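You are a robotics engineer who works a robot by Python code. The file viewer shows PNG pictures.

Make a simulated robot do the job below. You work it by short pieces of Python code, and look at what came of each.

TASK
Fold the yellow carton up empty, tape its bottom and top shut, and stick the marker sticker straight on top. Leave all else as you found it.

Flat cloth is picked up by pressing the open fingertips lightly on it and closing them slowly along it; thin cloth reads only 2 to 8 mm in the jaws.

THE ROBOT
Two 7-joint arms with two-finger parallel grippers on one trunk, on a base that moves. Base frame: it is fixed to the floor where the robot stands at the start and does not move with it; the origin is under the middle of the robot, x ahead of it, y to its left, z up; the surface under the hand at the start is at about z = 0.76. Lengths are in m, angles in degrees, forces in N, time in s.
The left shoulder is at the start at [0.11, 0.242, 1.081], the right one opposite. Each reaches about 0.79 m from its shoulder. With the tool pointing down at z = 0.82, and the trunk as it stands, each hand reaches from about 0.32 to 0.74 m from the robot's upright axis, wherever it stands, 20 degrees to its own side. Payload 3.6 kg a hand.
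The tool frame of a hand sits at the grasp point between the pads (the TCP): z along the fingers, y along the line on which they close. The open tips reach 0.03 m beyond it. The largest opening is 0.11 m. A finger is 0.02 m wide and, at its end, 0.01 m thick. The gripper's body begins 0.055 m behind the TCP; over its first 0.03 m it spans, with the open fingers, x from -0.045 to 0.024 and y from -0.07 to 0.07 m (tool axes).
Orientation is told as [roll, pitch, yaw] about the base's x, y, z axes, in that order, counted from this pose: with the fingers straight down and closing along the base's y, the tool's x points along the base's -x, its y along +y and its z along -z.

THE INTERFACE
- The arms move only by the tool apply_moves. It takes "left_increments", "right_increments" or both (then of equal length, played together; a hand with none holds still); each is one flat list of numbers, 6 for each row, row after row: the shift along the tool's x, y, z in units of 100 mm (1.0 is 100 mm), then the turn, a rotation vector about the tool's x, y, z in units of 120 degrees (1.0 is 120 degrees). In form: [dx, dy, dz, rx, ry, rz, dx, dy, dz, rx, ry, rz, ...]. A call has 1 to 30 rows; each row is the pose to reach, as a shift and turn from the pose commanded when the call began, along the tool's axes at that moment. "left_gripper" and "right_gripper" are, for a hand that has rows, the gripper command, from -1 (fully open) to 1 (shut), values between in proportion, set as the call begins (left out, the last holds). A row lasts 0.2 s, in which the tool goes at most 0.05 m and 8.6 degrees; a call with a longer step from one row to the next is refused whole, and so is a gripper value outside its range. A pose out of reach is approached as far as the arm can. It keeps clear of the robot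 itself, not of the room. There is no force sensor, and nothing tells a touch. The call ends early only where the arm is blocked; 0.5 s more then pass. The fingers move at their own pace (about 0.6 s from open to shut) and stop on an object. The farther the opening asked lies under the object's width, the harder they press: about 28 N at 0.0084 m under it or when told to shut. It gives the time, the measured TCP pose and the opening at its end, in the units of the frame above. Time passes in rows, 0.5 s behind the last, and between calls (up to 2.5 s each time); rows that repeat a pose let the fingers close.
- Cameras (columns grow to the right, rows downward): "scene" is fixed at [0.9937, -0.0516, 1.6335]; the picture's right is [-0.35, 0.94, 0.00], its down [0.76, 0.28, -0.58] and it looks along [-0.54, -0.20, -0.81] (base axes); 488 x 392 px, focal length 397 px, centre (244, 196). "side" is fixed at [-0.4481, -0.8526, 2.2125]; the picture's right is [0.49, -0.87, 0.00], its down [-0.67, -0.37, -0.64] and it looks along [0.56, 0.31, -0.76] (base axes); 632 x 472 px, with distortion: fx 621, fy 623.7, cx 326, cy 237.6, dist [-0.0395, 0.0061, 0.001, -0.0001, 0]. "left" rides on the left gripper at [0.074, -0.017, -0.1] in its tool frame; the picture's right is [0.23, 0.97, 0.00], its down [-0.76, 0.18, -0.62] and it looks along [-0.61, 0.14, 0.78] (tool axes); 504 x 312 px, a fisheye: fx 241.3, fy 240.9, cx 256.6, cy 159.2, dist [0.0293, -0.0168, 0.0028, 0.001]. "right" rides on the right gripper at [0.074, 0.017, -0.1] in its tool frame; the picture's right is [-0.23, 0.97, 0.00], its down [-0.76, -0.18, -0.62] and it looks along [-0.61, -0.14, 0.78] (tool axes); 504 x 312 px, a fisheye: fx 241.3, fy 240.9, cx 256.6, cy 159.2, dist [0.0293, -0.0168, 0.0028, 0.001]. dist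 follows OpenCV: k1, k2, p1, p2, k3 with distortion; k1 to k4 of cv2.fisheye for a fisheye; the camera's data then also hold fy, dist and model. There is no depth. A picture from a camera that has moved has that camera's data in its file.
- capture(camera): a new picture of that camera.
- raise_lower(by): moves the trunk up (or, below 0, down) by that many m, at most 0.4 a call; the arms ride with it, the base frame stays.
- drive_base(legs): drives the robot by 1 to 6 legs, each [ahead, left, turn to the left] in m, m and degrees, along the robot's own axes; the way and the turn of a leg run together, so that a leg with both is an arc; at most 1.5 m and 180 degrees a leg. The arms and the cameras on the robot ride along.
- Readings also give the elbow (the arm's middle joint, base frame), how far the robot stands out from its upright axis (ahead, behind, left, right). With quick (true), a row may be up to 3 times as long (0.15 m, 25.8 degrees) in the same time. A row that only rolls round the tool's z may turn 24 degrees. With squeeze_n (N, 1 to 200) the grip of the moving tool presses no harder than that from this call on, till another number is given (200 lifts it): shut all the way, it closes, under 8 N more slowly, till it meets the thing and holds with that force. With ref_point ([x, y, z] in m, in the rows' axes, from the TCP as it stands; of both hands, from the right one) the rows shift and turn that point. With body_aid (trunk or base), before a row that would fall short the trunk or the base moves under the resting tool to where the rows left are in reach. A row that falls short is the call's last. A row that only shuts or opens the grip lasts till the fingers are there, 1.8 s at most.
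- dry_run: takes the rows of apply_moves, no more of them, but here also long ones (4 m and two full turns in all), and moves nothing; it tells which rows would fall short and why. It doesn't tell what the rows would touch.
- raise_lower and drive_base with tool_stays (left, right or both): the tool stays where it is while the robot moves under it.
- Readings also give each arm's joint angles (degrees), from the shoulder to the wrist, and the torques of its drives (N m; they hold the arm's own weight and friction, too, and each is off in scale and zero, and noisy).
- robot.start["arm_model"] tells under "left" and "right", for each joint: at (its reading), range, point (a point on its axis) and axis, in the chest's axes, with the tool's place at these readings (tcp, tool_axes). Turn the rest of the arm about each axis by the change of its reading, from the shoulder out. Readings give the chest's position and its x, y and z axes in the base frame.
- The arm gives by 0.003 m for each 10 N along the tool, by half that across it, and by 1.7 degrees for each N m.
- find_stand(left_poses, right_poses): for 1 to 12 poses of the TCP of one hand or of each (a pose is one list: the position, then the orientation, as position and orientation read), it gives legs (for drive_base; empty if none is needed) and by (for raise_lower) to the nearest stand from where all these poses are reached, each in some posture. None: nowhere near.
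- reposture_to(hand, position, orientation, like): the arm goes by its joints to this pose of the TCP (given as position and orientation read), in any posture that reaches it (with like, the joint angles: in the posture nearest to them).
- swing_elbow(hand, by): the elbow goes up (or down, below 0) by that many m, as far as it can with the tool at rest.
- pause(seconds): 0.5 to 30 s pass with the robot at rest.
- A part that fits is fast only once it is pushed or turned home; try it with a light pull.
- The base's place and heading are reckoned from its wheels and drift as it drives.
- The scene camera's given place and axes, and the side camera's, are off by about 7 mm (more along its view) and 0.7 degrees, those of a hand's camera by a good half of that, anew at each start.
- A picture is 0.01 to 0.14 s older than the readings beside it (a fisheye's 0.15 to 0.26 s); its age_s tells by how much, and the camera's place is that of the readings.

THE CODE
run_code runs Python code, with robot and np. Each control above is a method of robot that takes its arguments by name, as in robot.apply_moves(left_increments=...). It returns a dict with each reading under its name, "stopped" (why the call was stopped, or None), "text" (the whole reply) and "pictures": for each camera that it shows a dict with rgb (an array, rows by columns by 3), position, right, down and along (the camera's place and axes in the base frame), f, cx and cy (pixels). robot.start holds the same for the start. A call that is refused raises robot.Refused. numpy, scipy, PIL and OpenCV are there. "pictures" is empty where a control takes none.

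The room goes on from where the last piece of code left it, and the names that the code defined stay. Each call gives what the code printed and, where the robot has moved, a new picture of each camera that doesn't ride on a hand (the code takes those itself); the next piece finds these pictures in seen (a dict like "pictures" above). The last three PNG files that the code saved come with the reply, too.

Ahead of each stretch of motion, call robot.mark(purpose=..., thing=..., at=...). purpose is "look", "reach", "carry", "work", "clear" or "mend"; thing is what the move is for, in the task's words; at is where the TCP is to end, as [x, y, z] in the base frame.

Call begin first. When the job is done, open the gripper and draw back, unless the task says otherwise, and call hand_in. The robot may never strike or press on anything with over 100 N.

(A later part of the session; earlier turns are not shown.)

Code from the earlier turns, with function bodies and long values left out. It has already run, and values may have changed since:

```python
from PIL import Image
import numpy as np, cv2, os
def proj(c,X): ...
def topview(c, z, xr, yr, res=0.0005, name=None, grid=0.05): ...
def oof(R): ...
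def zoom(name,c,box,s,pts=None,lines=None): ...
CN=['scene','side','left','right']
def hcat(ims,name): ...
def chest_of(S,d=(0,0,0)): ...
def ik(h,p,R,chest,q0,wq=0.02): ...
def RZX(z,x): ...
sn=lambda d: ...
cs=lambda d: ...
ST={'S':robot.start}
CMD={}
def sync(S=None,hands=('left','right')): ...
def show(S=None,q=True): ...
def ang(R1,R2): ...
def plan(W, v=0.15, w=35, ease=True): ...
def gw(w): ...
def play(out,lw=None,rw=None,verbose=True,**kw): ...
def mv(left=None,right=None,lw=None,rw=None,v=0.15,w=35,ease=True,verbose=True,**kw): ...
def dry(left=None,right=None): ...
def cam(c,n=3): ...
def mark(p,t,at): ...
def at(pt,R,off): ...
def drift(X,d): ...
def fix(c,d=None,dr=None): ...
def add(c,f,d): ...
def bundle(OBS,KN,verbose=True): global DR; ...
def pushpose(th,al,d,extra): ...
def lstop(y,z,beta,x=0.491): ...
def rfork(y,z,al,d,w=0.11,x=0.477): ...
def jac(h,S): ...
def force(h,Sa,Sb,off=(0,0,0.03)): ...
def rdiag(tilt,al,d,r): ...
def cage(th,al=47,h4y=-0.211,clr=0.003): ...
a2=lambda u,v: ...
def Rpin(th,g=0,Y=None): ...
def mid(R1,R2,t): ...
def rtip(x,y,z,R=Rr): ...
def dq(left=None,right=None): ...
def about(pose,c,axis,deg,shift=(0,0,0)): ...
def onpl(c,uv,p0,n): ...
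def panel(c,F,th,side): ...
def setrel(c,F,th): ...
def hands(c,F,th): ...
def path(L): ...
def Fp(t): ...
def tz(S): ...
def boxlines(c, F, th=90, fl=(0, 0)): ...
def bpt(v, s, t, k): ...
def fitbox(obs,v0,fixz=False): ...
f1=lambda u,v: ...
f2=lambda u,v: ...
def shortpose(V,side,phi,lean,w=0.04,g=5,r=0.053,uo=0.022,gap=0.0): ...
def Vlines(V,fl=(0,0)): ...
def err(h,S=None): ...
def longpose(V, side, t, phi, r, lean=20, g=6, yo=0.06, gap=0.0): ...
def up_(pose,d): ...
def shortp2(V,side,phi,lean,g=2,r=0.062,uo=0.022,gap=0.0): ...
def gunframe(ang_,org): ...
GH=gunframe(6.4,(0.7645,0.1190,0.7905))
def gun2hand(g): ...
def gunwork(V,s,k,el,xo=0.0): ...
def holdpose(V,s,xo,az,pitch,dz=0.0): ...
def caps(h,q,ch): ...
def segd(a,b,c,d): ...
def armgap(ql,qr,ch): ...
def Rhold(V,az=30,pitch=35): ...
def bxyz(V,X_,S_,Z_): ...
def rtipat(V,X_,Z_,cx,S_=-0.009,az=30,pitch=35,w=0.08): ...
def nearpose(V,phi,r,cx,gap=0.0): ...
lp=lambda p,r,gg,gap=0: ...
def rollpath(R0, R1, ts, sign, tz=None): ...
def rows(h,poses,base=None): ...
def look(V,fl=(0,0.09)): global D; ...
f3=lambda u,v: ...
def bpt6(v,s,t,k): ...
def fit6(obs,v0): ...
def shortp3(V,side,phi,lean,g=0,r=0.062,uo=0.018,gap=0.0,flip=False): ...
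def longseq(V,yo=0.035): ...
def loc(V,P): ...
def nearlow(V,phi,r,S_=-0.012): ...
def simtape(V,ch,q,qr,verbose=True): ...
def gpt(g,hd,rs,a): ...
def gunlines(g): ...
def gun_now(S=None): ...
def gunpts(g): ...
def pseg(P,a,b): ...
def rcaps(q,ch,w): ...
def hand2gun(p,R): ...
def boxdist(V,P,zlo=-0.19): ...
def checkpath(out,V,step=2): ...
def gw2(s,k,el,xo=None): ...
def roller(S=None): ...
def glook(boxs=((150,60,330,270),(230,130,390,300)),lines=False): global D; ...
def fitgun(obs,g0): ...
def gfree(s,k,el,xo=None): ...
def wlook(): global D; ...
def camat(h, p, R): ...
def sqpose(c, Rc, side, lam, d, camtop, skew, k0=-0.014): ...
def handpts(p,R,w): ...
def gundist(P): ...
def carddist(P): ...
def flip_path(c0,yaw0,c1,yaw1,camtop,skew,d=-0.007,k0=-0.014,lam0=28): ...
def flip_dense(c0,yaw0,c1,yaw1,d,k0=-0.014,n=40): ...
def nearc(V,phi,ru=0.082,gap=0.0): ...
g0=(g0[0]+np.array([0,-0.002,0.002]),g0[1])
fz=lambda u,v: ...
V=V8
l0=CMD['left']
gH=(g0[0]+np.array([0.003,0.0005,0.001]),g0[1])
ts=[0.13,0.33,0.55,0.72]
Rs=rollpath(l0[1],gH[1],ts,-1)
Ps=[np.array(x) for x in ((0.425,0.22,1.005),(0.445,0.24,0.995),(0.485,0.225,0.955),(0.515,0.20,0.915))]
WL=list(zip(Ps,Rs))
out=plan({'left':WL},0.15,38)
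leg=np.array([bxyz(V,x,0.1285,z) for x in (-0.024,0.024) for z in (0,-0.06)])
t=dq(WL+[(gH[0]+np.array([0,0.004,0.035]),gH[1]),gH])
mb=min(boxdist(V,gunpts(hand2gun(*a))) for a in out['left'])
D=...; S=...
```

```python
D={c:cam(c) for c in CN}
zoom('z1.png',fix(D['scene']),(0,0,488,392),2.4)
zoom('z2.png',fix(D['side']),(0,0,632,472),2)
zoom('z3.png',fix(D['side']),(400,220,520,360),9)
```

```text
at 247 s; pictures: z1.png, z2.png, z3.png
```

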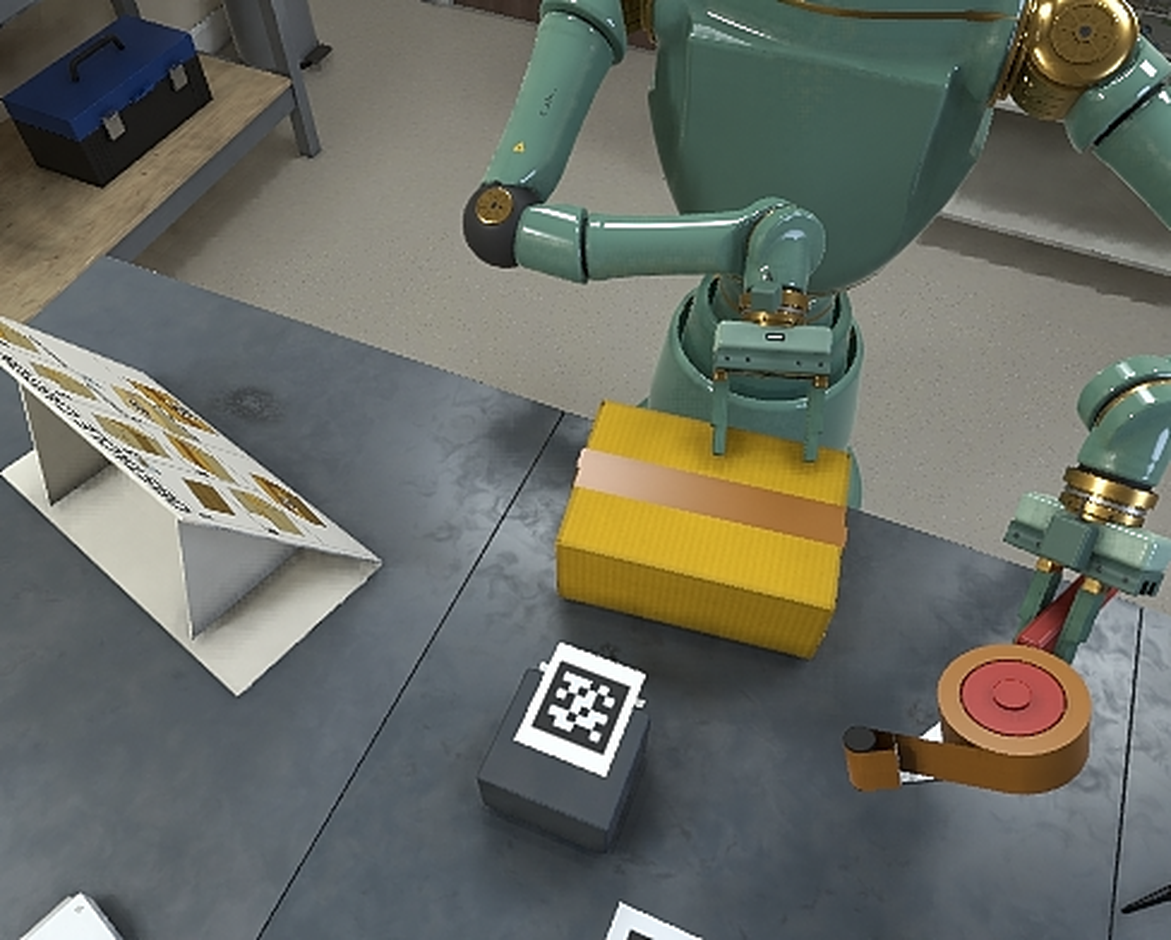

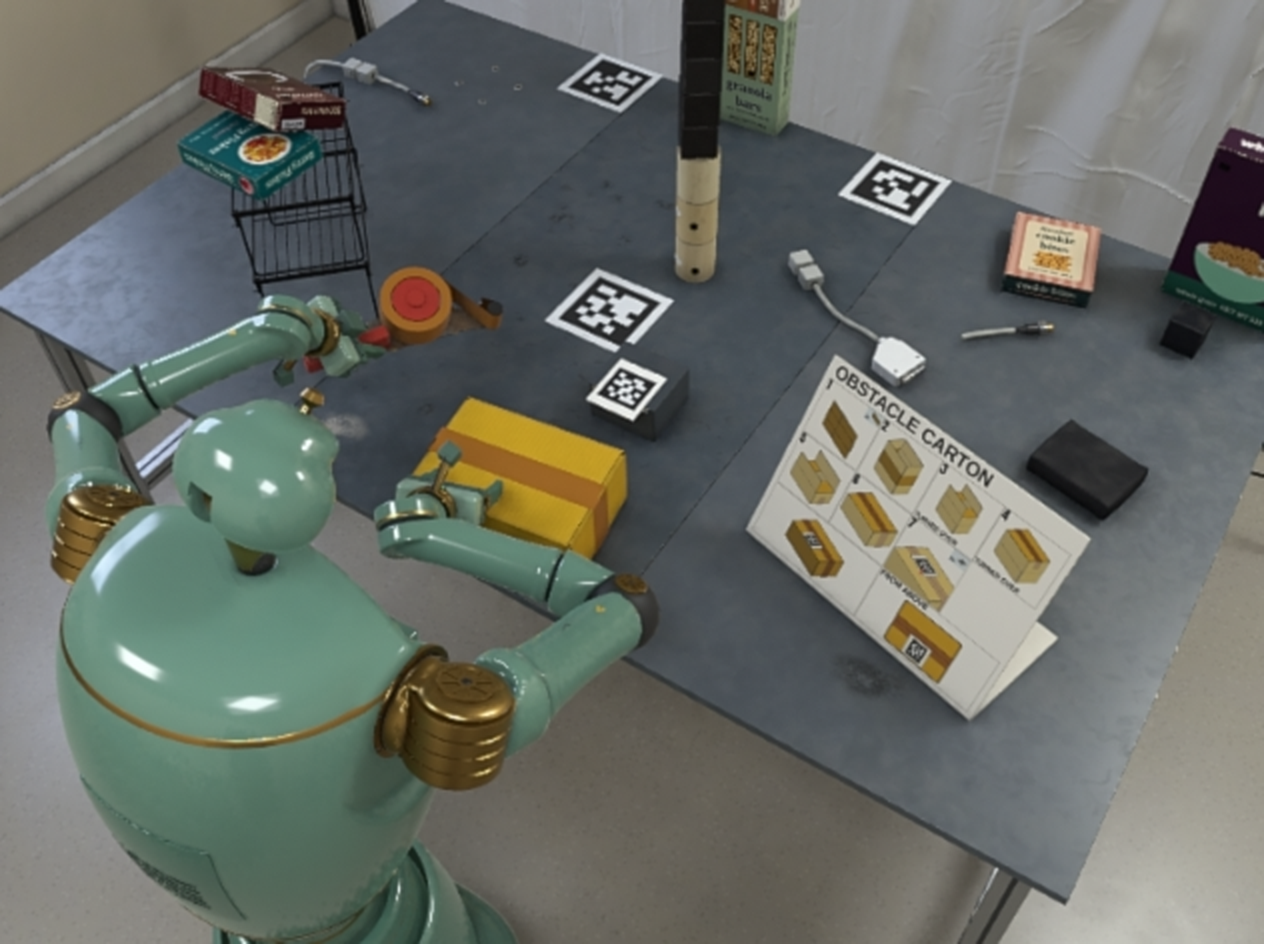

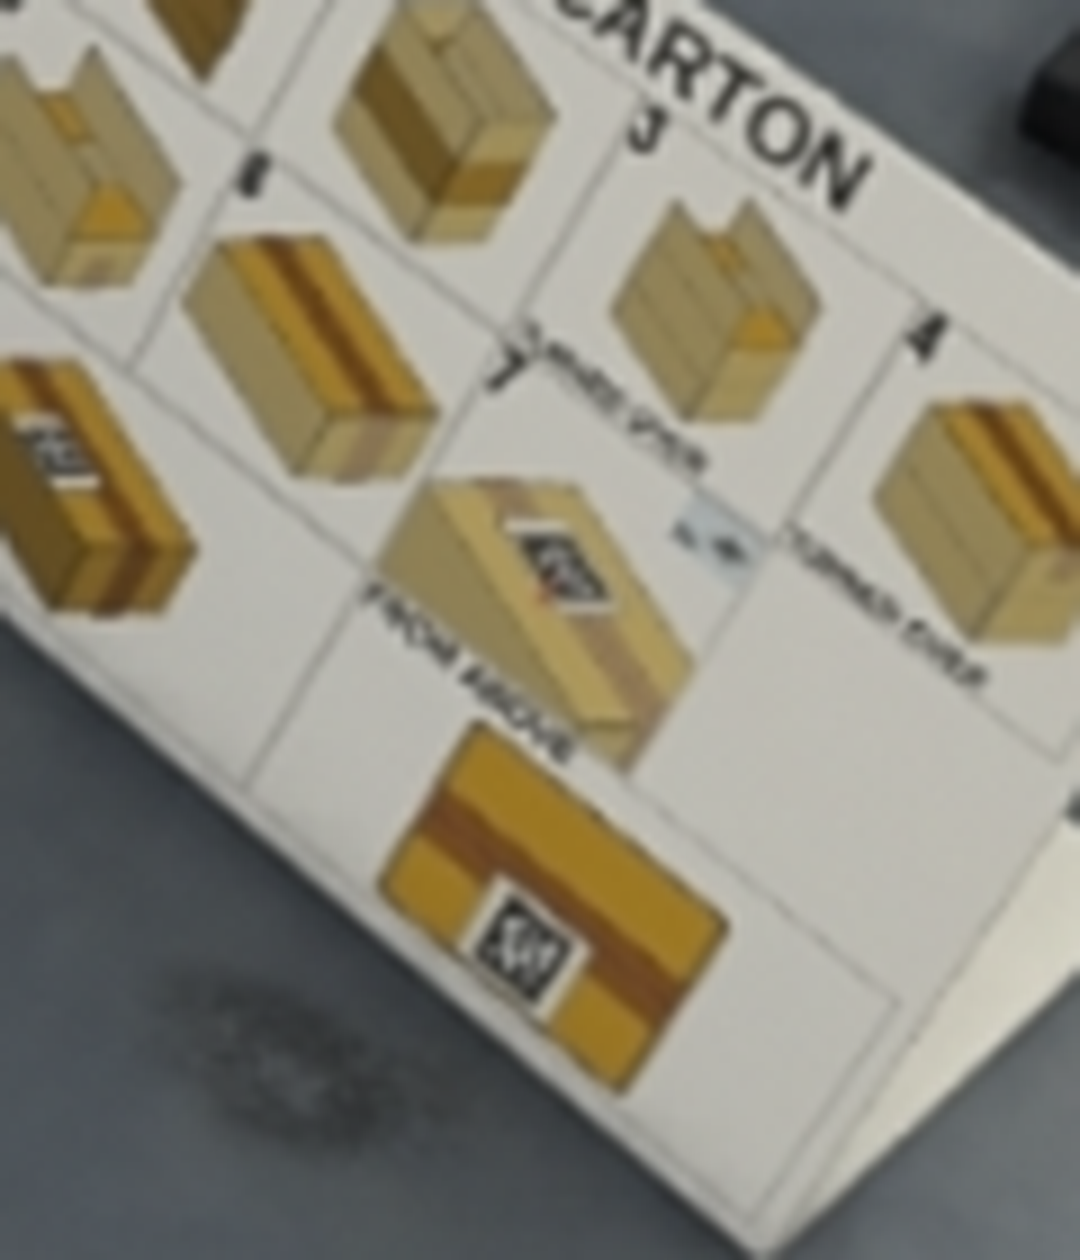

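```python
acc=[]
for i in range(6):
    acc.append(np.asarray(cam('side')['rgb']).astype(float))
A=np.mean(acc,0).astype(np.uint8)
# top view rectangle corners in zoom (x9 of box 400,220)
q=np.array([[478,720],[730,925],[622,1097],[378,886]])/9+np.array([400,220])-0.5
dst=np.array([[300,500],[300+526,500],[300+526,500+366],[300,500+366]],np.float32)
H=cv2.getPerspectiveTransform(q.astype(np.float32),dst)
W=cv2.warpPerspective(A,H,(1100,1000),flags=cv2.INTER_LANCZOS4)
Image.fromarray(W).save('z1.png')
dst2=dst*0.6+np.array([300,500],np.float32)
H=cv2.getPerspectiveTransform(q.astype(np.float32),dst2.astype(np.float32))
W=cv2.warpPerspective(A,H,(1100,1100),flags=cv2.INTER_LANCZOS4)
Image.fromarray(W).save('z2.png')
acc=[np.asarray(cam('scene')['rgb']).astype(float) for i in range(6)]
c=dict(fix(cam('scene'))); c['rgb']=np.mean(acc,0).astype(np.uint8)
c2=dict(fix(cam('side'))); c2['rgb']=A
hcat([topview(c,0.835,(0.6,0.82),(-0.25,-0.06),0.00025),topview(c2,0.835,(0.6,0.82),(-0.25,-0.06),0.00025)],'z3.png')
```

```text
at 247 s; pictures: z1.png, z2.png, z3.png
```

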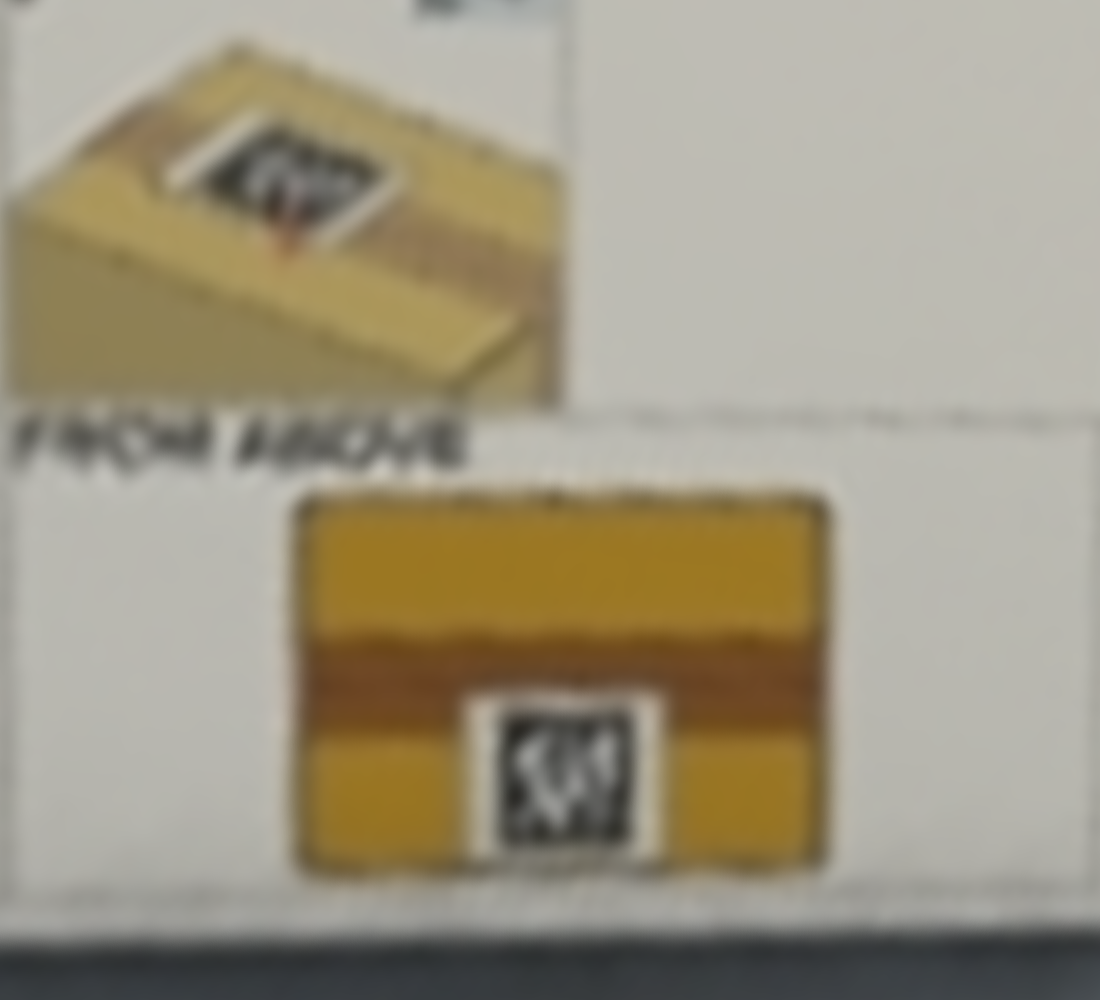

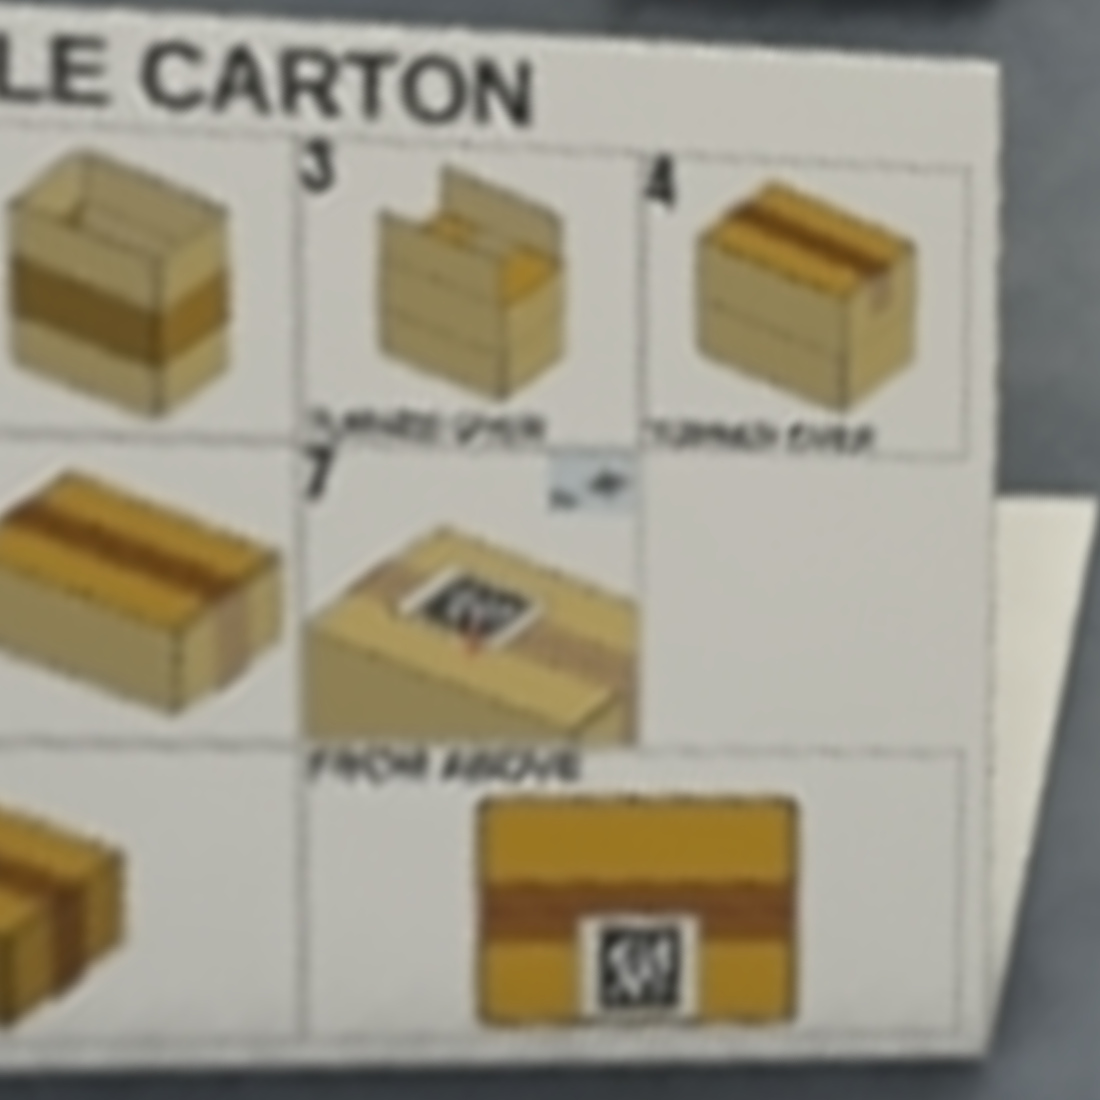

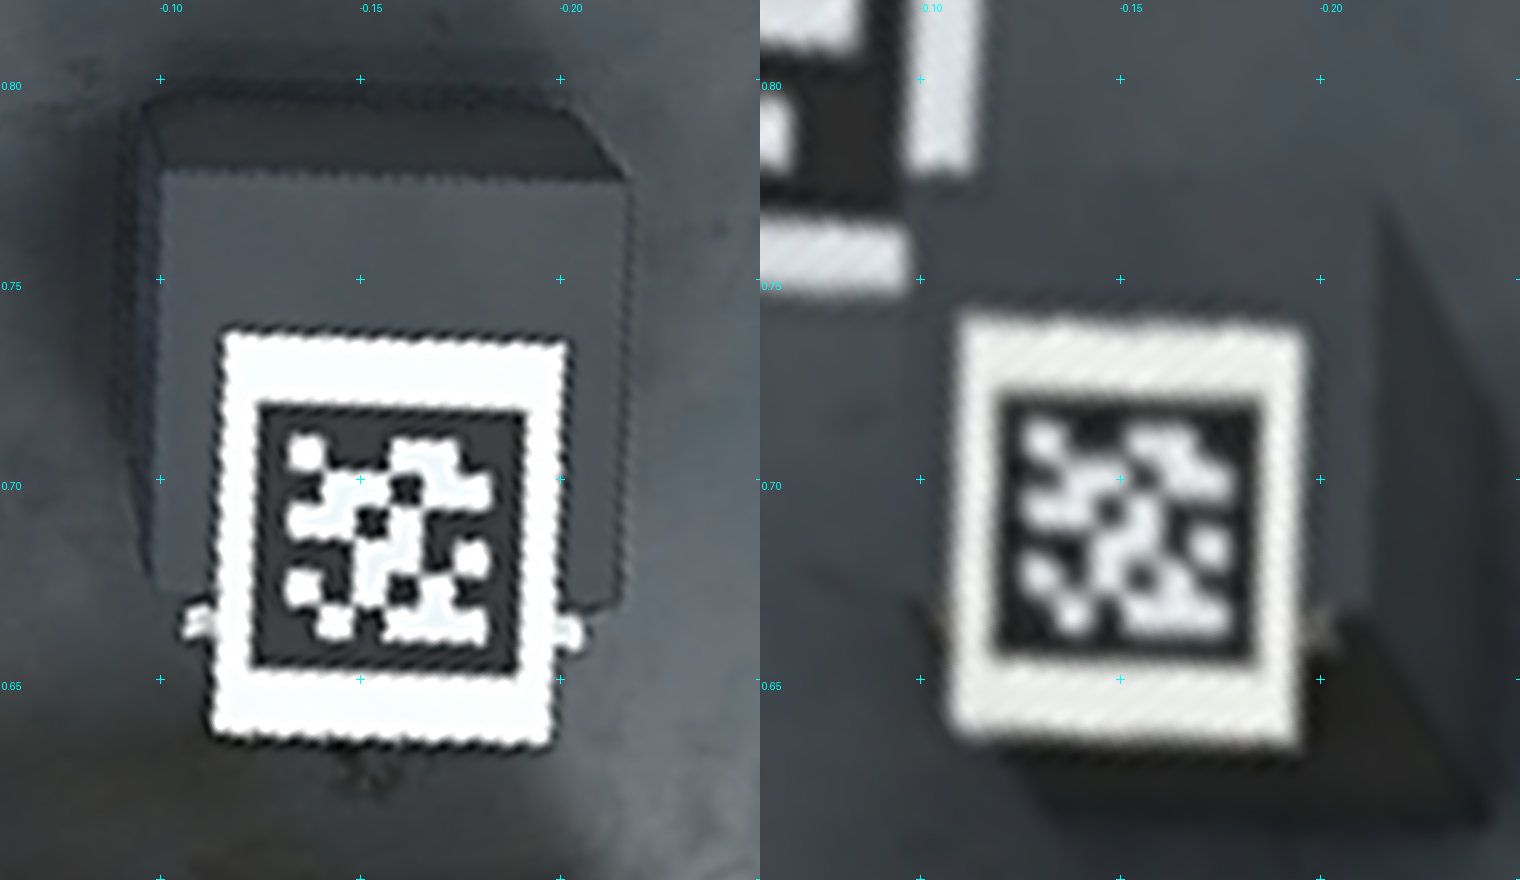

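```python
SC=np.array([(0.6341,-0.1954,0.833),(0.6378,-0.1118,0.834),(0.7384,-0.1146,0.837),(0.7346,-0.1995,0.837)])
def avg(n,k=6):
    c=dict(fix(cam(n))); c['rgb']=np.mean([np.asarray(cam(n)['rgb']).astype(float) for i in range(k)],0).astype(np.uint8); return c
cl=avg('left'); print(proj(cl,SC))
zoom('z1.png',cl,(0,0,504,312),2.5,SC)
u=proj(cl,SC).mean(0).astype(int)
zoom('z2.png',cl,(u[0]-50,u[1]-40,u[0]+50,u[1]+60),10)
u=proj(c2,SC).mean(0).astype(int)
u1=proj(c,SC).mean(0).astype(int)
hcat([zoom(None,c2,(u[0]-35,u[1]-35,u[0]+45,u[1]+45),10),zoom(None,c,(u1[0]-50,u1[1]-40,u1[0]+50,u1[1]+70),8)],'z3.png')
```

```text
Traceback (most recent call last):
  File "code9", line 68, in cam
    d=avg(c,n); d['name']=c; return d
  File "code134", line 3, in avg
    c=dict(fix(cam(n))); c['rgb']=np.mean([np.asarray(cam(n)['rgb']).astype(float) for i in range(k)],0).astype(np.uint8); return c
               ~~~^^^
  File "code9", line 68, in cam
    d=avg(c,n); d['name']=c; return d
  File "code134", line 3, in avg
    c=dict(fix(cam(n))); c['rgb']=np.mean([np.asarray(cam(n)['rgb']).astype(float) for i in range(k)],0).astype(np.uint8); return c
               ~~~^^^
RecursionError: maximum recursion depth exceeded
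at 247 s; pictures: none, as the robot has not moved
```

```python
import linecache
def avg(c,n=6):
    ims=[robot.capture(camera=c)['pictures'][c] for _ in range(n)]
    d=dict(ims[-1]); d['rgb']=np.mean([np.asarray(i['rgb']).astype(float) for i in ims],0)
    return d
SC=np.array([(0.6341,-0.1954,0.833),(0.6378,-0.1118,0.834),(0.7384,-0.1146,0.837),(0.7346,-0.1995,0.837)])
cl_=fix(cam('left',6)); print(proj(cl_,SC))
cS_=fix(cam('scene',6)); cD_=fix(cam('side',6))
zoom('z1.png',cl_,(0,0,504,312),2.5,SC)
u=proj(cl_,SC).mean(0).astype(int)
zoom('z2.png',cl_,(u[0]-50,u[1]-40,u[0]+50,u[1]+60),10)
u=proj(cD_,SC).mean(0).astype(int)
u1=proj(cS_,SC).mean(0).astype(int)
hcat([zoom(None,cD_,(u[0]-35,u[1]-35,u[0]+45,u[1]+45),10),zoom(None,cS_,(u1[0]-50,u1[1]-40,u1[0]+50,u1[1]+70),8)],'z3.png')
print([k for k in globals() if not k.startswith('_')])
```

```text
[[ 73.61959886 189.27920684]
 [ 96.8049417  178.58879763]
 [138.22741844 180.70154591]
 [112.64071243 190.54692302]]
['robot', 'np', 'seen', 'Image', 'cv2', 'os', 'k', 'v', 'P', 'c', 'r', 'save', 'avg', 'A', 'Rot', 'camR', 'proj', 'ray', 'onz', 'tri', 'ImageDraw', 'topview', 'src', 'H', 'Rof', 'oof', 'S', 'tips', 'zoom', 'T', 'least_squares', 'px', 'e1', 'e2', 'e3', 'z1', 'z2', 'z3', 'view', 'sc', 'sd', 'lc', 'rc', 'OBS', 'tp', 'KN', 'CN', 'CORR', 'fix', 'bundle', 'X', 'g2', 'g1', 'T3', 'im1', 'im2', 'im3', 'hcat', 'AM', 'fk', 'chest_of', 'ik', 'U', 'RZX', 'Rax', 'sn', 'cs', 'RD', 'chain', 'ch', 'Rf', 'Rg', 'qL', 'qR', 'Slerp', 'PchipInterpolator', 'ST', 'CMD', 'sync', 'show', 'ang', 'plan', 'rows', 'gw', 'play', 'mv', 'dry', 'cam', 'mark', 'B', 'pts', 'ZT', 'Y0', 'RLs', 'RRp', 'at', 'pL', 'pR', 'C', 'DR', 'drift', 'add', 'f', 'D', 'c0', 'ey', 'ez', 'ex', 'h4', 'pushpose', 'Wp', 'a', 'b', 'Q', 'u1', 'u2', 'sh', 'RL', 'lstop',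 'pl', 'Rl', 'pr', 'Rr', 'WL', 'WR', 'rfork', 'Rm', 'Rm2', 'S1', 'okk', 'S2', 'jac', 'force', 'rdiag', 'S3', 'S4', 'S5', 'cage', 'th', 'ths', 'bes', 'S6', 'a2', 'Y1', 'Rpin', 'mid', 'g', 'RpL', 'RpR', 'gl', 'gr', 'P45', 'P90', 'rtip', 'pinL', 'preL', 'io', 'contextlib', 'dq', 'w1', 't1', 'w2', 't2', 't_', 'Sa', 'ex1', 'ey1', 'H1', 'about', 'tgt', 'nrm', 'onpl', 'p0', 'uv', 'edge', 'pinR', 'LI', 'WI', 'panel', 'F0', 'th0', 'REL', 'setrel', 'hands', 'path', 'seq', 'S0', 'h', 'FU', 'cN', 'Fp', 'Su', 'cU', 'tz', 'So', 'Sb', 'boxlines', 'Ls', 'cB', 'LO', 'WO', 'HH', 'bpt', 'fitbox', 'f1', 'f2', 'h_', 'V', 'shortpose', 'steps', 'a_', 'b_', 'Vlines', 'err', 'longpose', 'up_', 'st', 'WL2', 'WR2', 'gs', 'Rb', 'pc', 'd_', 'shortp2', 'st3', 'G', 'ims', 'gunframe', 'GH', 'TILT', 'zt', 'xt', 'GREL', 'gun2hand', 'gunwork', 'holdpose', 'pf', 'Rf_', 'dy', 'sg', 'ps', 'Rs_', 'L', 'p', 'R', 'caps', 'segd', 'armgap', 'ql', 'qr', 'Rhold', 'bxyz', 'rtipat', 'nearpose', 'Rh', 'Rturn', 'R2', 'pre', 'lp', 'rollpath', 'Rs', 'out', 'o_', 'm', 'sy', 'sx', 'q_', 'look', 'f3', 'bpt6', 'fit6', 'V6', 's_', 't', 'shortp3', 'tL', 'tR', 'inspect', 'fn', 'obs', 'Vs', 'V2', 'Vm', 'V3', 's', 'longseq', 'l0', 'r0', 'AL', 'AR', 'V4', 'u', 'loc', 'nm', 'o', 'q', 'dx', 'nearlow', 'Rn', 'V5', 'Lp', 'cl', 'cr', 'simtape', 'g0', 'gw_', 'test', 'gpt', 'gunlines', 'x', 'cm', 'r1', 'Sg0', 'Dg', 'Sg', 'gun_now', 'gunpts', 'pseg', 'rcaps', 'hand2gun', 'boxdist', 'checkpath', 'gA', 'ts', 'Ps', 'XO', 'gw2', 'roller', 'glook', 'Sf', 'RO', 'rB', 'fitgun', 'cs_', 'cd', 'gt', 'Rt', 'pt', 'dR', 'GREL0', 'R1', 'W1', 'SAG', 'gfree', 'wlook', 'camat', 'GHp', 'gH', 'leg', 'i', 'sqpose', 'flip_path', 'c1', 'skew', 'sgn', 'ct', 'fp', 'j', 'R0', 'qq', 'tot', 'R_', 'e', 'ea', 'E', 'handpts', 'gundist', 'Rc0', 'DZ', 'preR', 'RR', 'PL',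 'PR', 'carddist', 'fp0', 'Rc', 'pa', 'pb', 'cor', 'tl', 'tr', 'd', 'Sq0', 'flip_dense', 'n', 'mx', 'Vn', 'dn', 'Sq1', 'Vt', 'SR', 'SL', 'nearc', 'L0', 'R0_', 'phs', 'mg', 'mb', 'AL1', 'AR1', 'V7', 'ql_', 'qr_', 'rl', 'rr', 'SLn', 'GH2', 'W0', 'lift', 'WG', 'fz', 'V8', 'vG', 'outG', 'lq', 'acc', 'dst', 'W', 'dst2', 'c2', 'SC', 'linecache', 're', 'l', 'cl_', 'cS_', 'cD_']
at 247 s; pictures: z1.png, z2.png, z3.png
```

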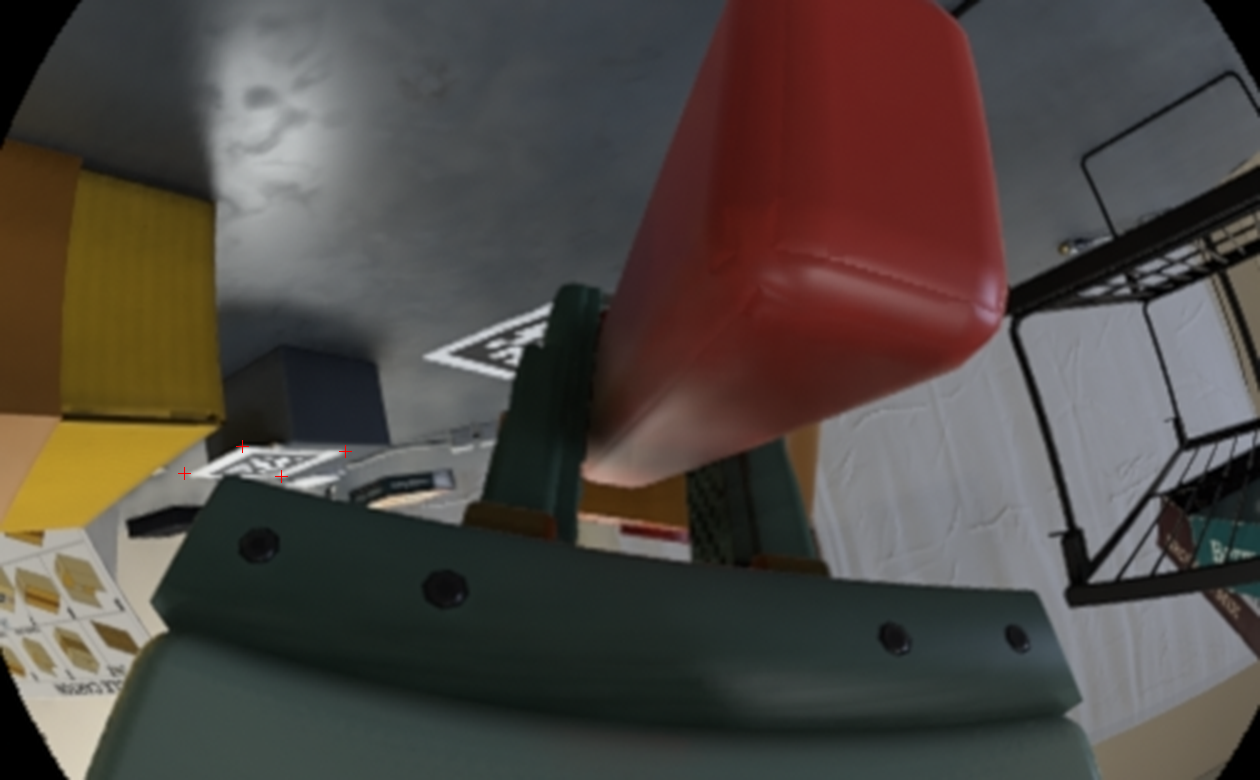

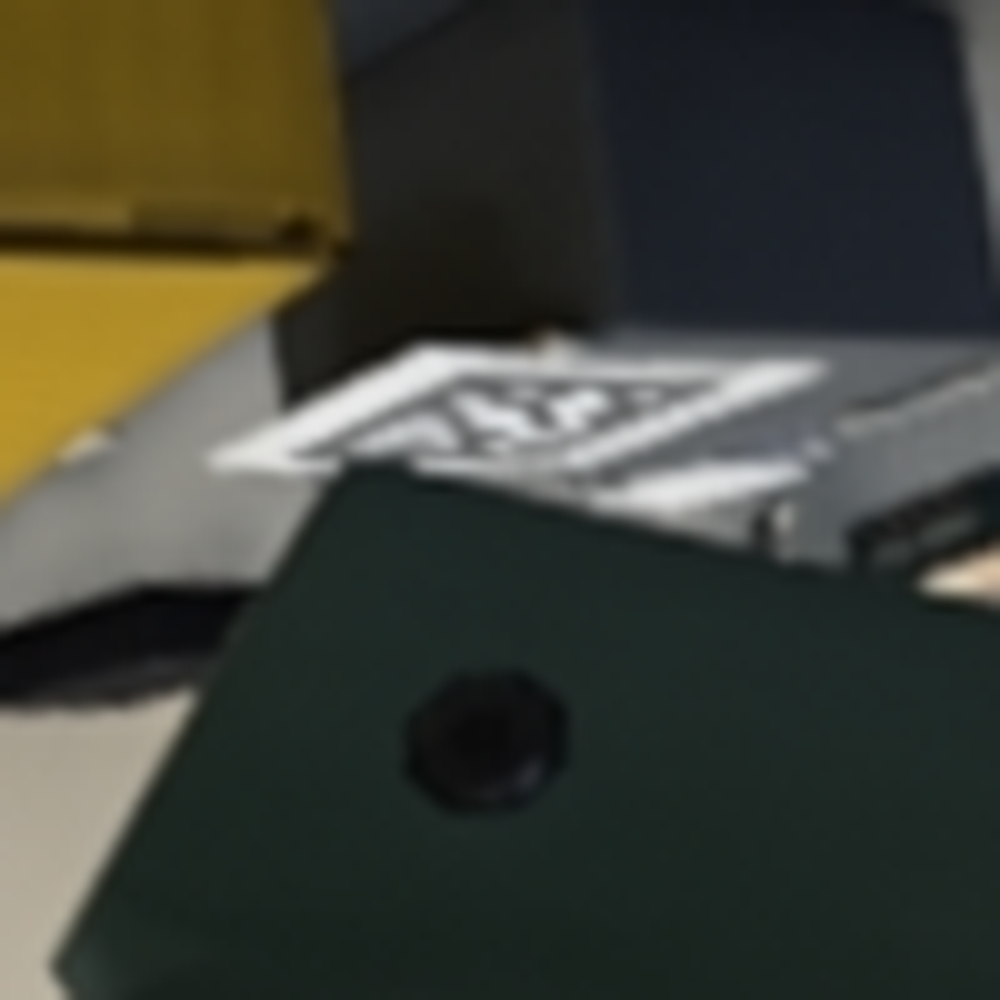

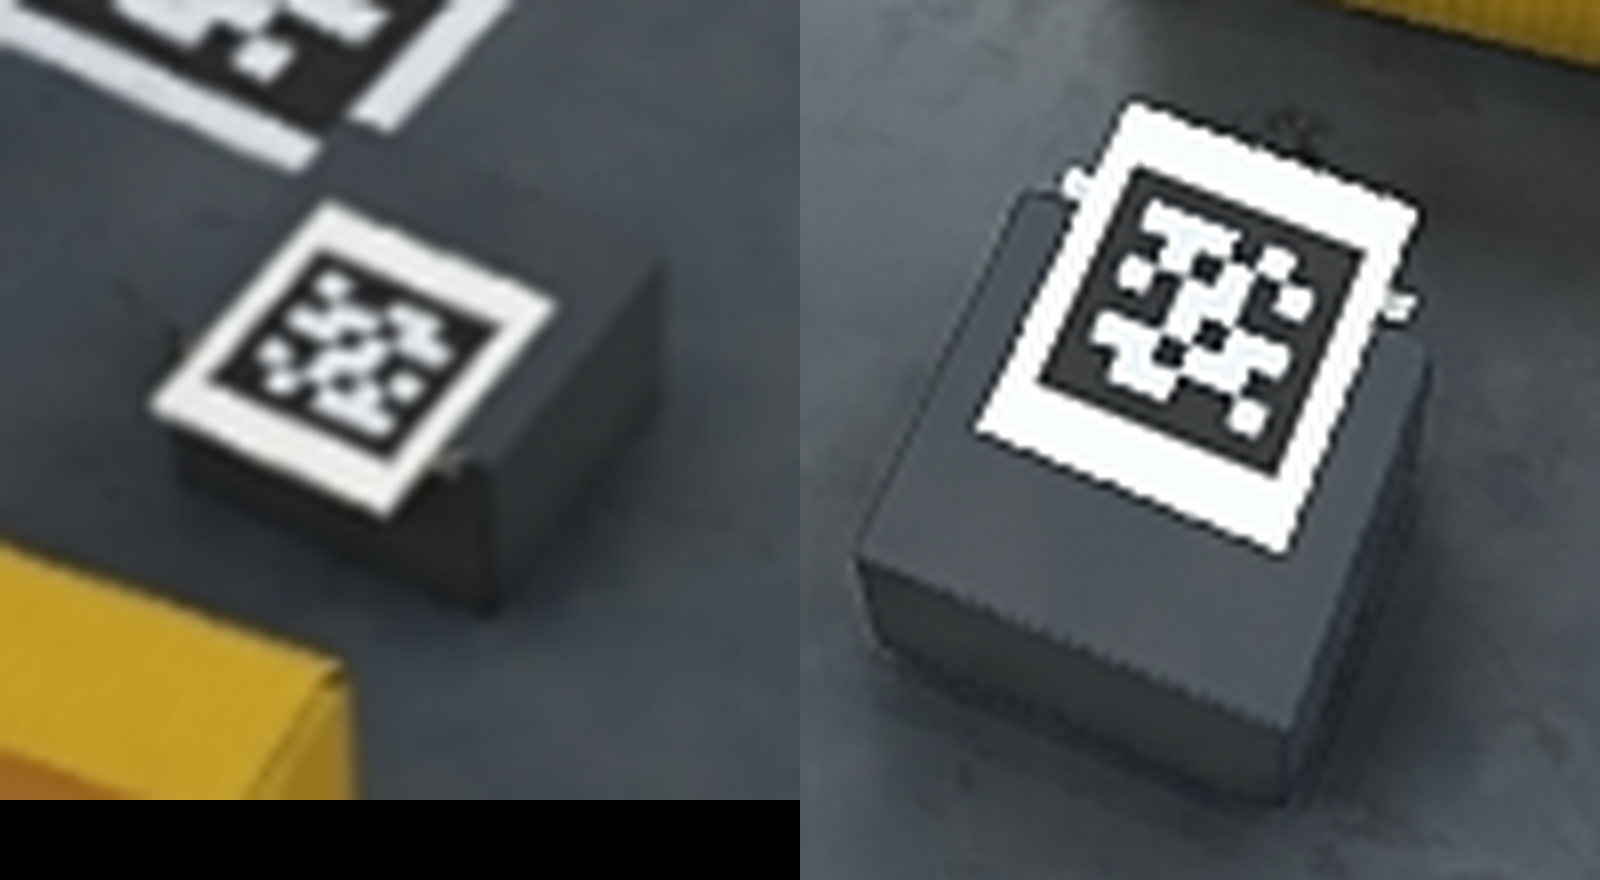

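```python
S=ST['S']; ch=chest_of(S); qr=np.array(S['right_joint angles'])
print([j['range'] for j in robot.start['arm_model']['right']['joints']] if 'joints' in robot.start['arm_model']['right'] else robot.start['arm_model']['right'])
def Rst(yaw,tau): return RZX(np.array([sn(tau)*cs(yaw),sn(tau)*sn(yaw),-cs(tau)]),np.array([cs(tau)*cs(yaw),cs(tau)*sn(yaw),sn(tau)]))
for tau in (0,10,20,30):
    R=Rst(-2.2,tau); p=at(np.array([0.647,-0.154,0.829]),R,[0,0,0.03])
    pu=p+[0,0,0.07]
    R2_=Rst(95.6,tau); p2=at(np.array([0.498,-0.14,0.864]),R2_,[0,0,0.03])
    print('tau',tau,np.round(p,3))
    print(dq(None,[(CMD['right'][0]+[0,0,0.03],CMD['right'][1]),(pu,R),(p,R),(pu,R),(p2+[0,0,0.04],R2_),(p2,R2_)]))
    q=qr
    for P_,R_ in ((pu,R),(p,R),((pu+p2)/2,mid(R,R2_,0.5)),(p2,R2_)):
        q,e,ea=ik('right',P_,R_,ch,q); print('   ',np.round(q).astype(int),round(e,1))
```

```text
{'at': [112.79, 58.54, -85.08, 142.11, 140.21, -115.11, 122.35], 'range': [[-66.0, 170.0], [-23.0, 147.0], [-147.0, 147.0], [2.0, 144.0], [-164.0, 164.0], [-164.0, 164.0], [-172.0, 172.0]], 'point': [[0.0193, -0.1736, 0.0002], [0.0193, -0.2416, 0.0002], [0.0644, -0.3215, 0.0191], [0.1913, -0.4926, 0.0753], [0.2246, -0.4044, 0.0967], [0.2405, -0.2101, 0.1145], [0.2544, -0.2101, 0.0613]], 'axis': [[0.0, -1.0, 0.0001], [0.3878, -0.0001, -0.9217], [0.4811, -0.853, 0.2025], [-0.4539, -0.0447, 0.8899], [0.0809, 0.9925, 0.0912], [0.8343, 0.4634, -0.2989], [0.2532, -0.0003, -0.9674]], 'slides': [False, False, False, False, False, False, False], 'tcp': [0.2886, -0.2101, -0.0693], 'tool_axes': [[-0.9674, -0.0002, -0.2532], [-0.0001, 1.0, -0.0004], [0.2532, -0.0003, -0.9674]]}
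tau 0 [ 0.647 -0.154  0.859]
right hand would fall short: row 2, 3, 4, 5, 6 (row 2: the arm is stretched; short by 0.073 m and 14.0 degrees; another posture of the arm reaches the last pose; with body_aid the robot looks for a place from which the rows are in reach)
    [ 100  -13  -63   11   87  -91 -127] 48.0
    [  94  -13  -66   11   85  -82 -130] 50.8
    [  99  -16  -62   11   93 -104 -168] 16.1
    [  76  -11  -34   55   90 -152 -172] 16.1
tau 10 [ 0.642 -0.154  0.859]
right hand would fall short: row 2, 3, 4, 5, 6 (row 2: the arm is stretched; short by 0.052 m and 9.0 degrees; another posture of the arm reaches the last pose; with body_aid the robot looks for a place from which the rows are in reach)
    [  99  -15  -59   11   78  -86 -128] 32.2
    [  93  -14  -64   11   76  -78 -130] 35.2
    [  98  -15  -55   11   88  -99 -172] 1.4
    [  71  -13  -20   60   90 -158 -172] 20.8
tau 20 [ 0.637 -0.154  0.857]
right hand would fall short: row 2, 3, 4, 5, 6 (row 2: the arm is stretched; short by 0.029 m and 4.0 degrees; another posture of the arm reaches the last pose; with body_aid the robot looks for a place from which the rows are in reach)
    [  98  -17  -46   11   59  -83 -128] 16.5
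    [  91  -16  -53   11   59  -74 -130] 19.8
    [  85   -1  -48   46   83 -103 -159] 0.0
    [  68  -15   -8   64   93 -164 -172] 25.6
tau 30 [ 0.632 -0.153  0.855]
right hand would fall short: row 3, 5, 6 (row 3: the arm is stretched; short by 0.046 m and 0.0 degrees; another posture of the arm reaches the last pose; with body_aid the robot looks for a place from which the rows are in reach)
    [  98  -16  -64   13   68  -77 -125] 1.1
    [  91  -16  -69   11   65  -67 -126] 4.7
    [  85   10  -63   61   89  -84 -158] 0.0
    [  66  -15   -2   67   98 -164 -172] 30.0
at 247 s; pictures: scene, side
```

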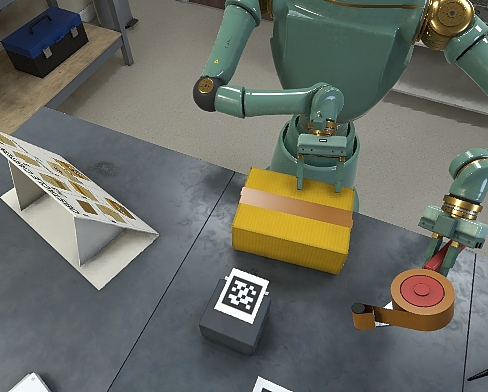

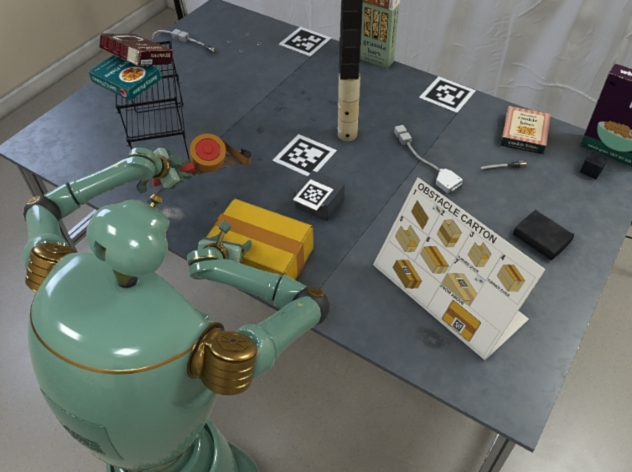

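```python
l0=CMD['left']; r0=CMD['right']
RS0=Rst(-2.2,0)
pre=(np.array([0.535,-0.154,0.93]),RS0)
WL=[(l0[0]+[0.005,-0.004,0],mid(l0[1],gH[1],0.08)),(gH[0]+[-0.012,0.03,0.08],mid(l0[1],gH[1],0.65)),(gH[0]+[0,0,0.025],gH[1])]
WR=[(r0[0]+[0,0,0.025],r0[1]),(np.array([0.47,-0.125,0.94]),mid(r0[1],RS0,0.65)),pre]
print(dq(WL,WR))
out=plan({'left':WL,'right':WR},[0.08,0.16,0.12],38)
print(len(out['left']))
for p,R in out['right']: print(np.round(p,3),round(boxdist(V,handpts(p,R,0.08)),3),end=' | ')
print(ST['S']['text'])
```

```text
every row is in reach
11
[ 0.369 -0.076  0.892] 0.002 | [ 0.369 -0.076  0.906] 0.017 | [ 0.374 -0.078  0.916] 0.024 | [ 0.39  -0.086  0.924] 0.03 | [ 0.413 -0.098  0.932] 0.036 | [ 0.438 -0.11   0.937] 0.04 | [ 0.463 -0.122  0.94 ] 0.042 | [ 0.483 -0.131  0.94 ] 0.043 | [ 0.504 -0.14   0.937] 0.041 | [ 0.525 -0.149  0.933] 0.038 | [ 0.535 -0.154  0.93 ] 0.036 | time: 247.2
left_position: [0.5142, 0.2024, 0.9119]
left_orientation: [29.8, -34.8, -48.3]
left_width: 0.0219
left_joint angles: [64.9, 56.6, -50.6, 101.5, 67.1, -73.8, 21.6]
left_joint torques: [15.23, 6.17, 9.17, 2.92, -0.66, 0.66, 0.08]
left_elbow: [0.1323, 0.3548, 1.0077]
right_position: [0.369, -0.0768, 0.8895]
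right_orientation: [-0.1, 56.4, -164.6]
right_width: 0.08
right_joint angles: [74.8, 10.2, -88.0, 115.1, 44.5, -113.3, -61.2]
right_joint torques: [5.09, 0.26, -0.07, -0.25, 2.5, 0.91, 0.03]
right_elbow: [0.2542, -0.4046, 0.9635]
left joints allow a turn about the tool's z of: [200.0, -220.0]
trunk travel left (down, up): [-0.227, 0.536]
robot x, y, heading: [-0.1249, -0.1367, 0.5]
stands out: [0.676, 0.318, 0.567, 0.326]
chest position: [-0.0434, -0.1371, 1.1143]
chest axes: [[0.9754, 0.0084, -0.2203], [-0.0086, 1.0, -0.0002], [0.2202, 0.0021, 0.9754]]
at 247 s; pictures: scene, side
```

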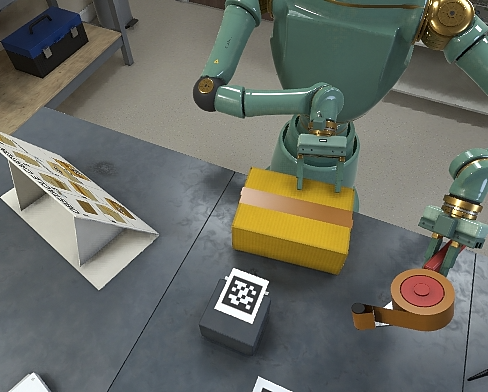

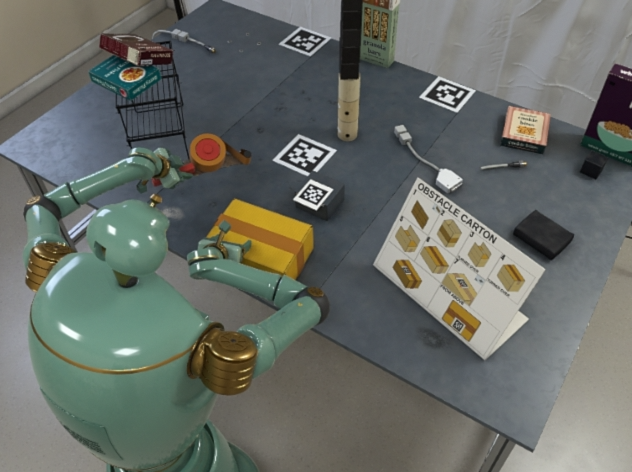

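```python
mark('carry','tape gun',gH[0])
play(out)
D={c:cam(c) for c in CN}
g_=gun_now()
print(np.round(g_[0],4),oof(g_[1]),oof(GH[1]))
zoom('z1.png',fix(D['scene']),(200,120,488,392),4,None,gunlines(g_)+Vlines(V,(0,0)))
zoom('z2.png',fix(D['right']),(0,0,504,312),2.5,SC,Vlines(V,(0,0)))
zoom('z3.png',fix(D['side']),(150,110,370,300),5,None,gunlines(g_))
```

```text
t 250.6 stopped: None
  left [0.5641 0.1273 0.8187] [-0.2, -39.6, 6.5] w 0.0219 err mm [-0.2  1.6 -1.3] deg [-0.2  0.4 -0. ]
     q [62.3, 33.3, -51.4, 82.3, 51.1, -79.7, 67.6] tau [17.35, 3.45, 7.37, 5.25, -0.97, 0.34, 0.05] elbow [0.1946, 0.2601, 0.9457]
  right [ 0.5354 -0.1534  0.9275] [-0.3, -0.1, 177.8] w 0.08 err mm [ 0.4  0.6 -2.5] deg [ 0.3  0.1 -0. ]
     q [98.3, -13.3, -58.7, 20.1, 98.5, -118.9, -106.7] tau [19.02, -0.62, 2.04, 3.33, 0.02, -0.02, 0.05] elbow [0.2751, -0.2825, 1.1038]
[0.7643 0.1185 0.8159] [-0.15410627  0.39982711  6.3714395 ] [0.  0.  6.4]
at 251 s; pictures: scene, side, z1.png, z2.png, z3.png
```

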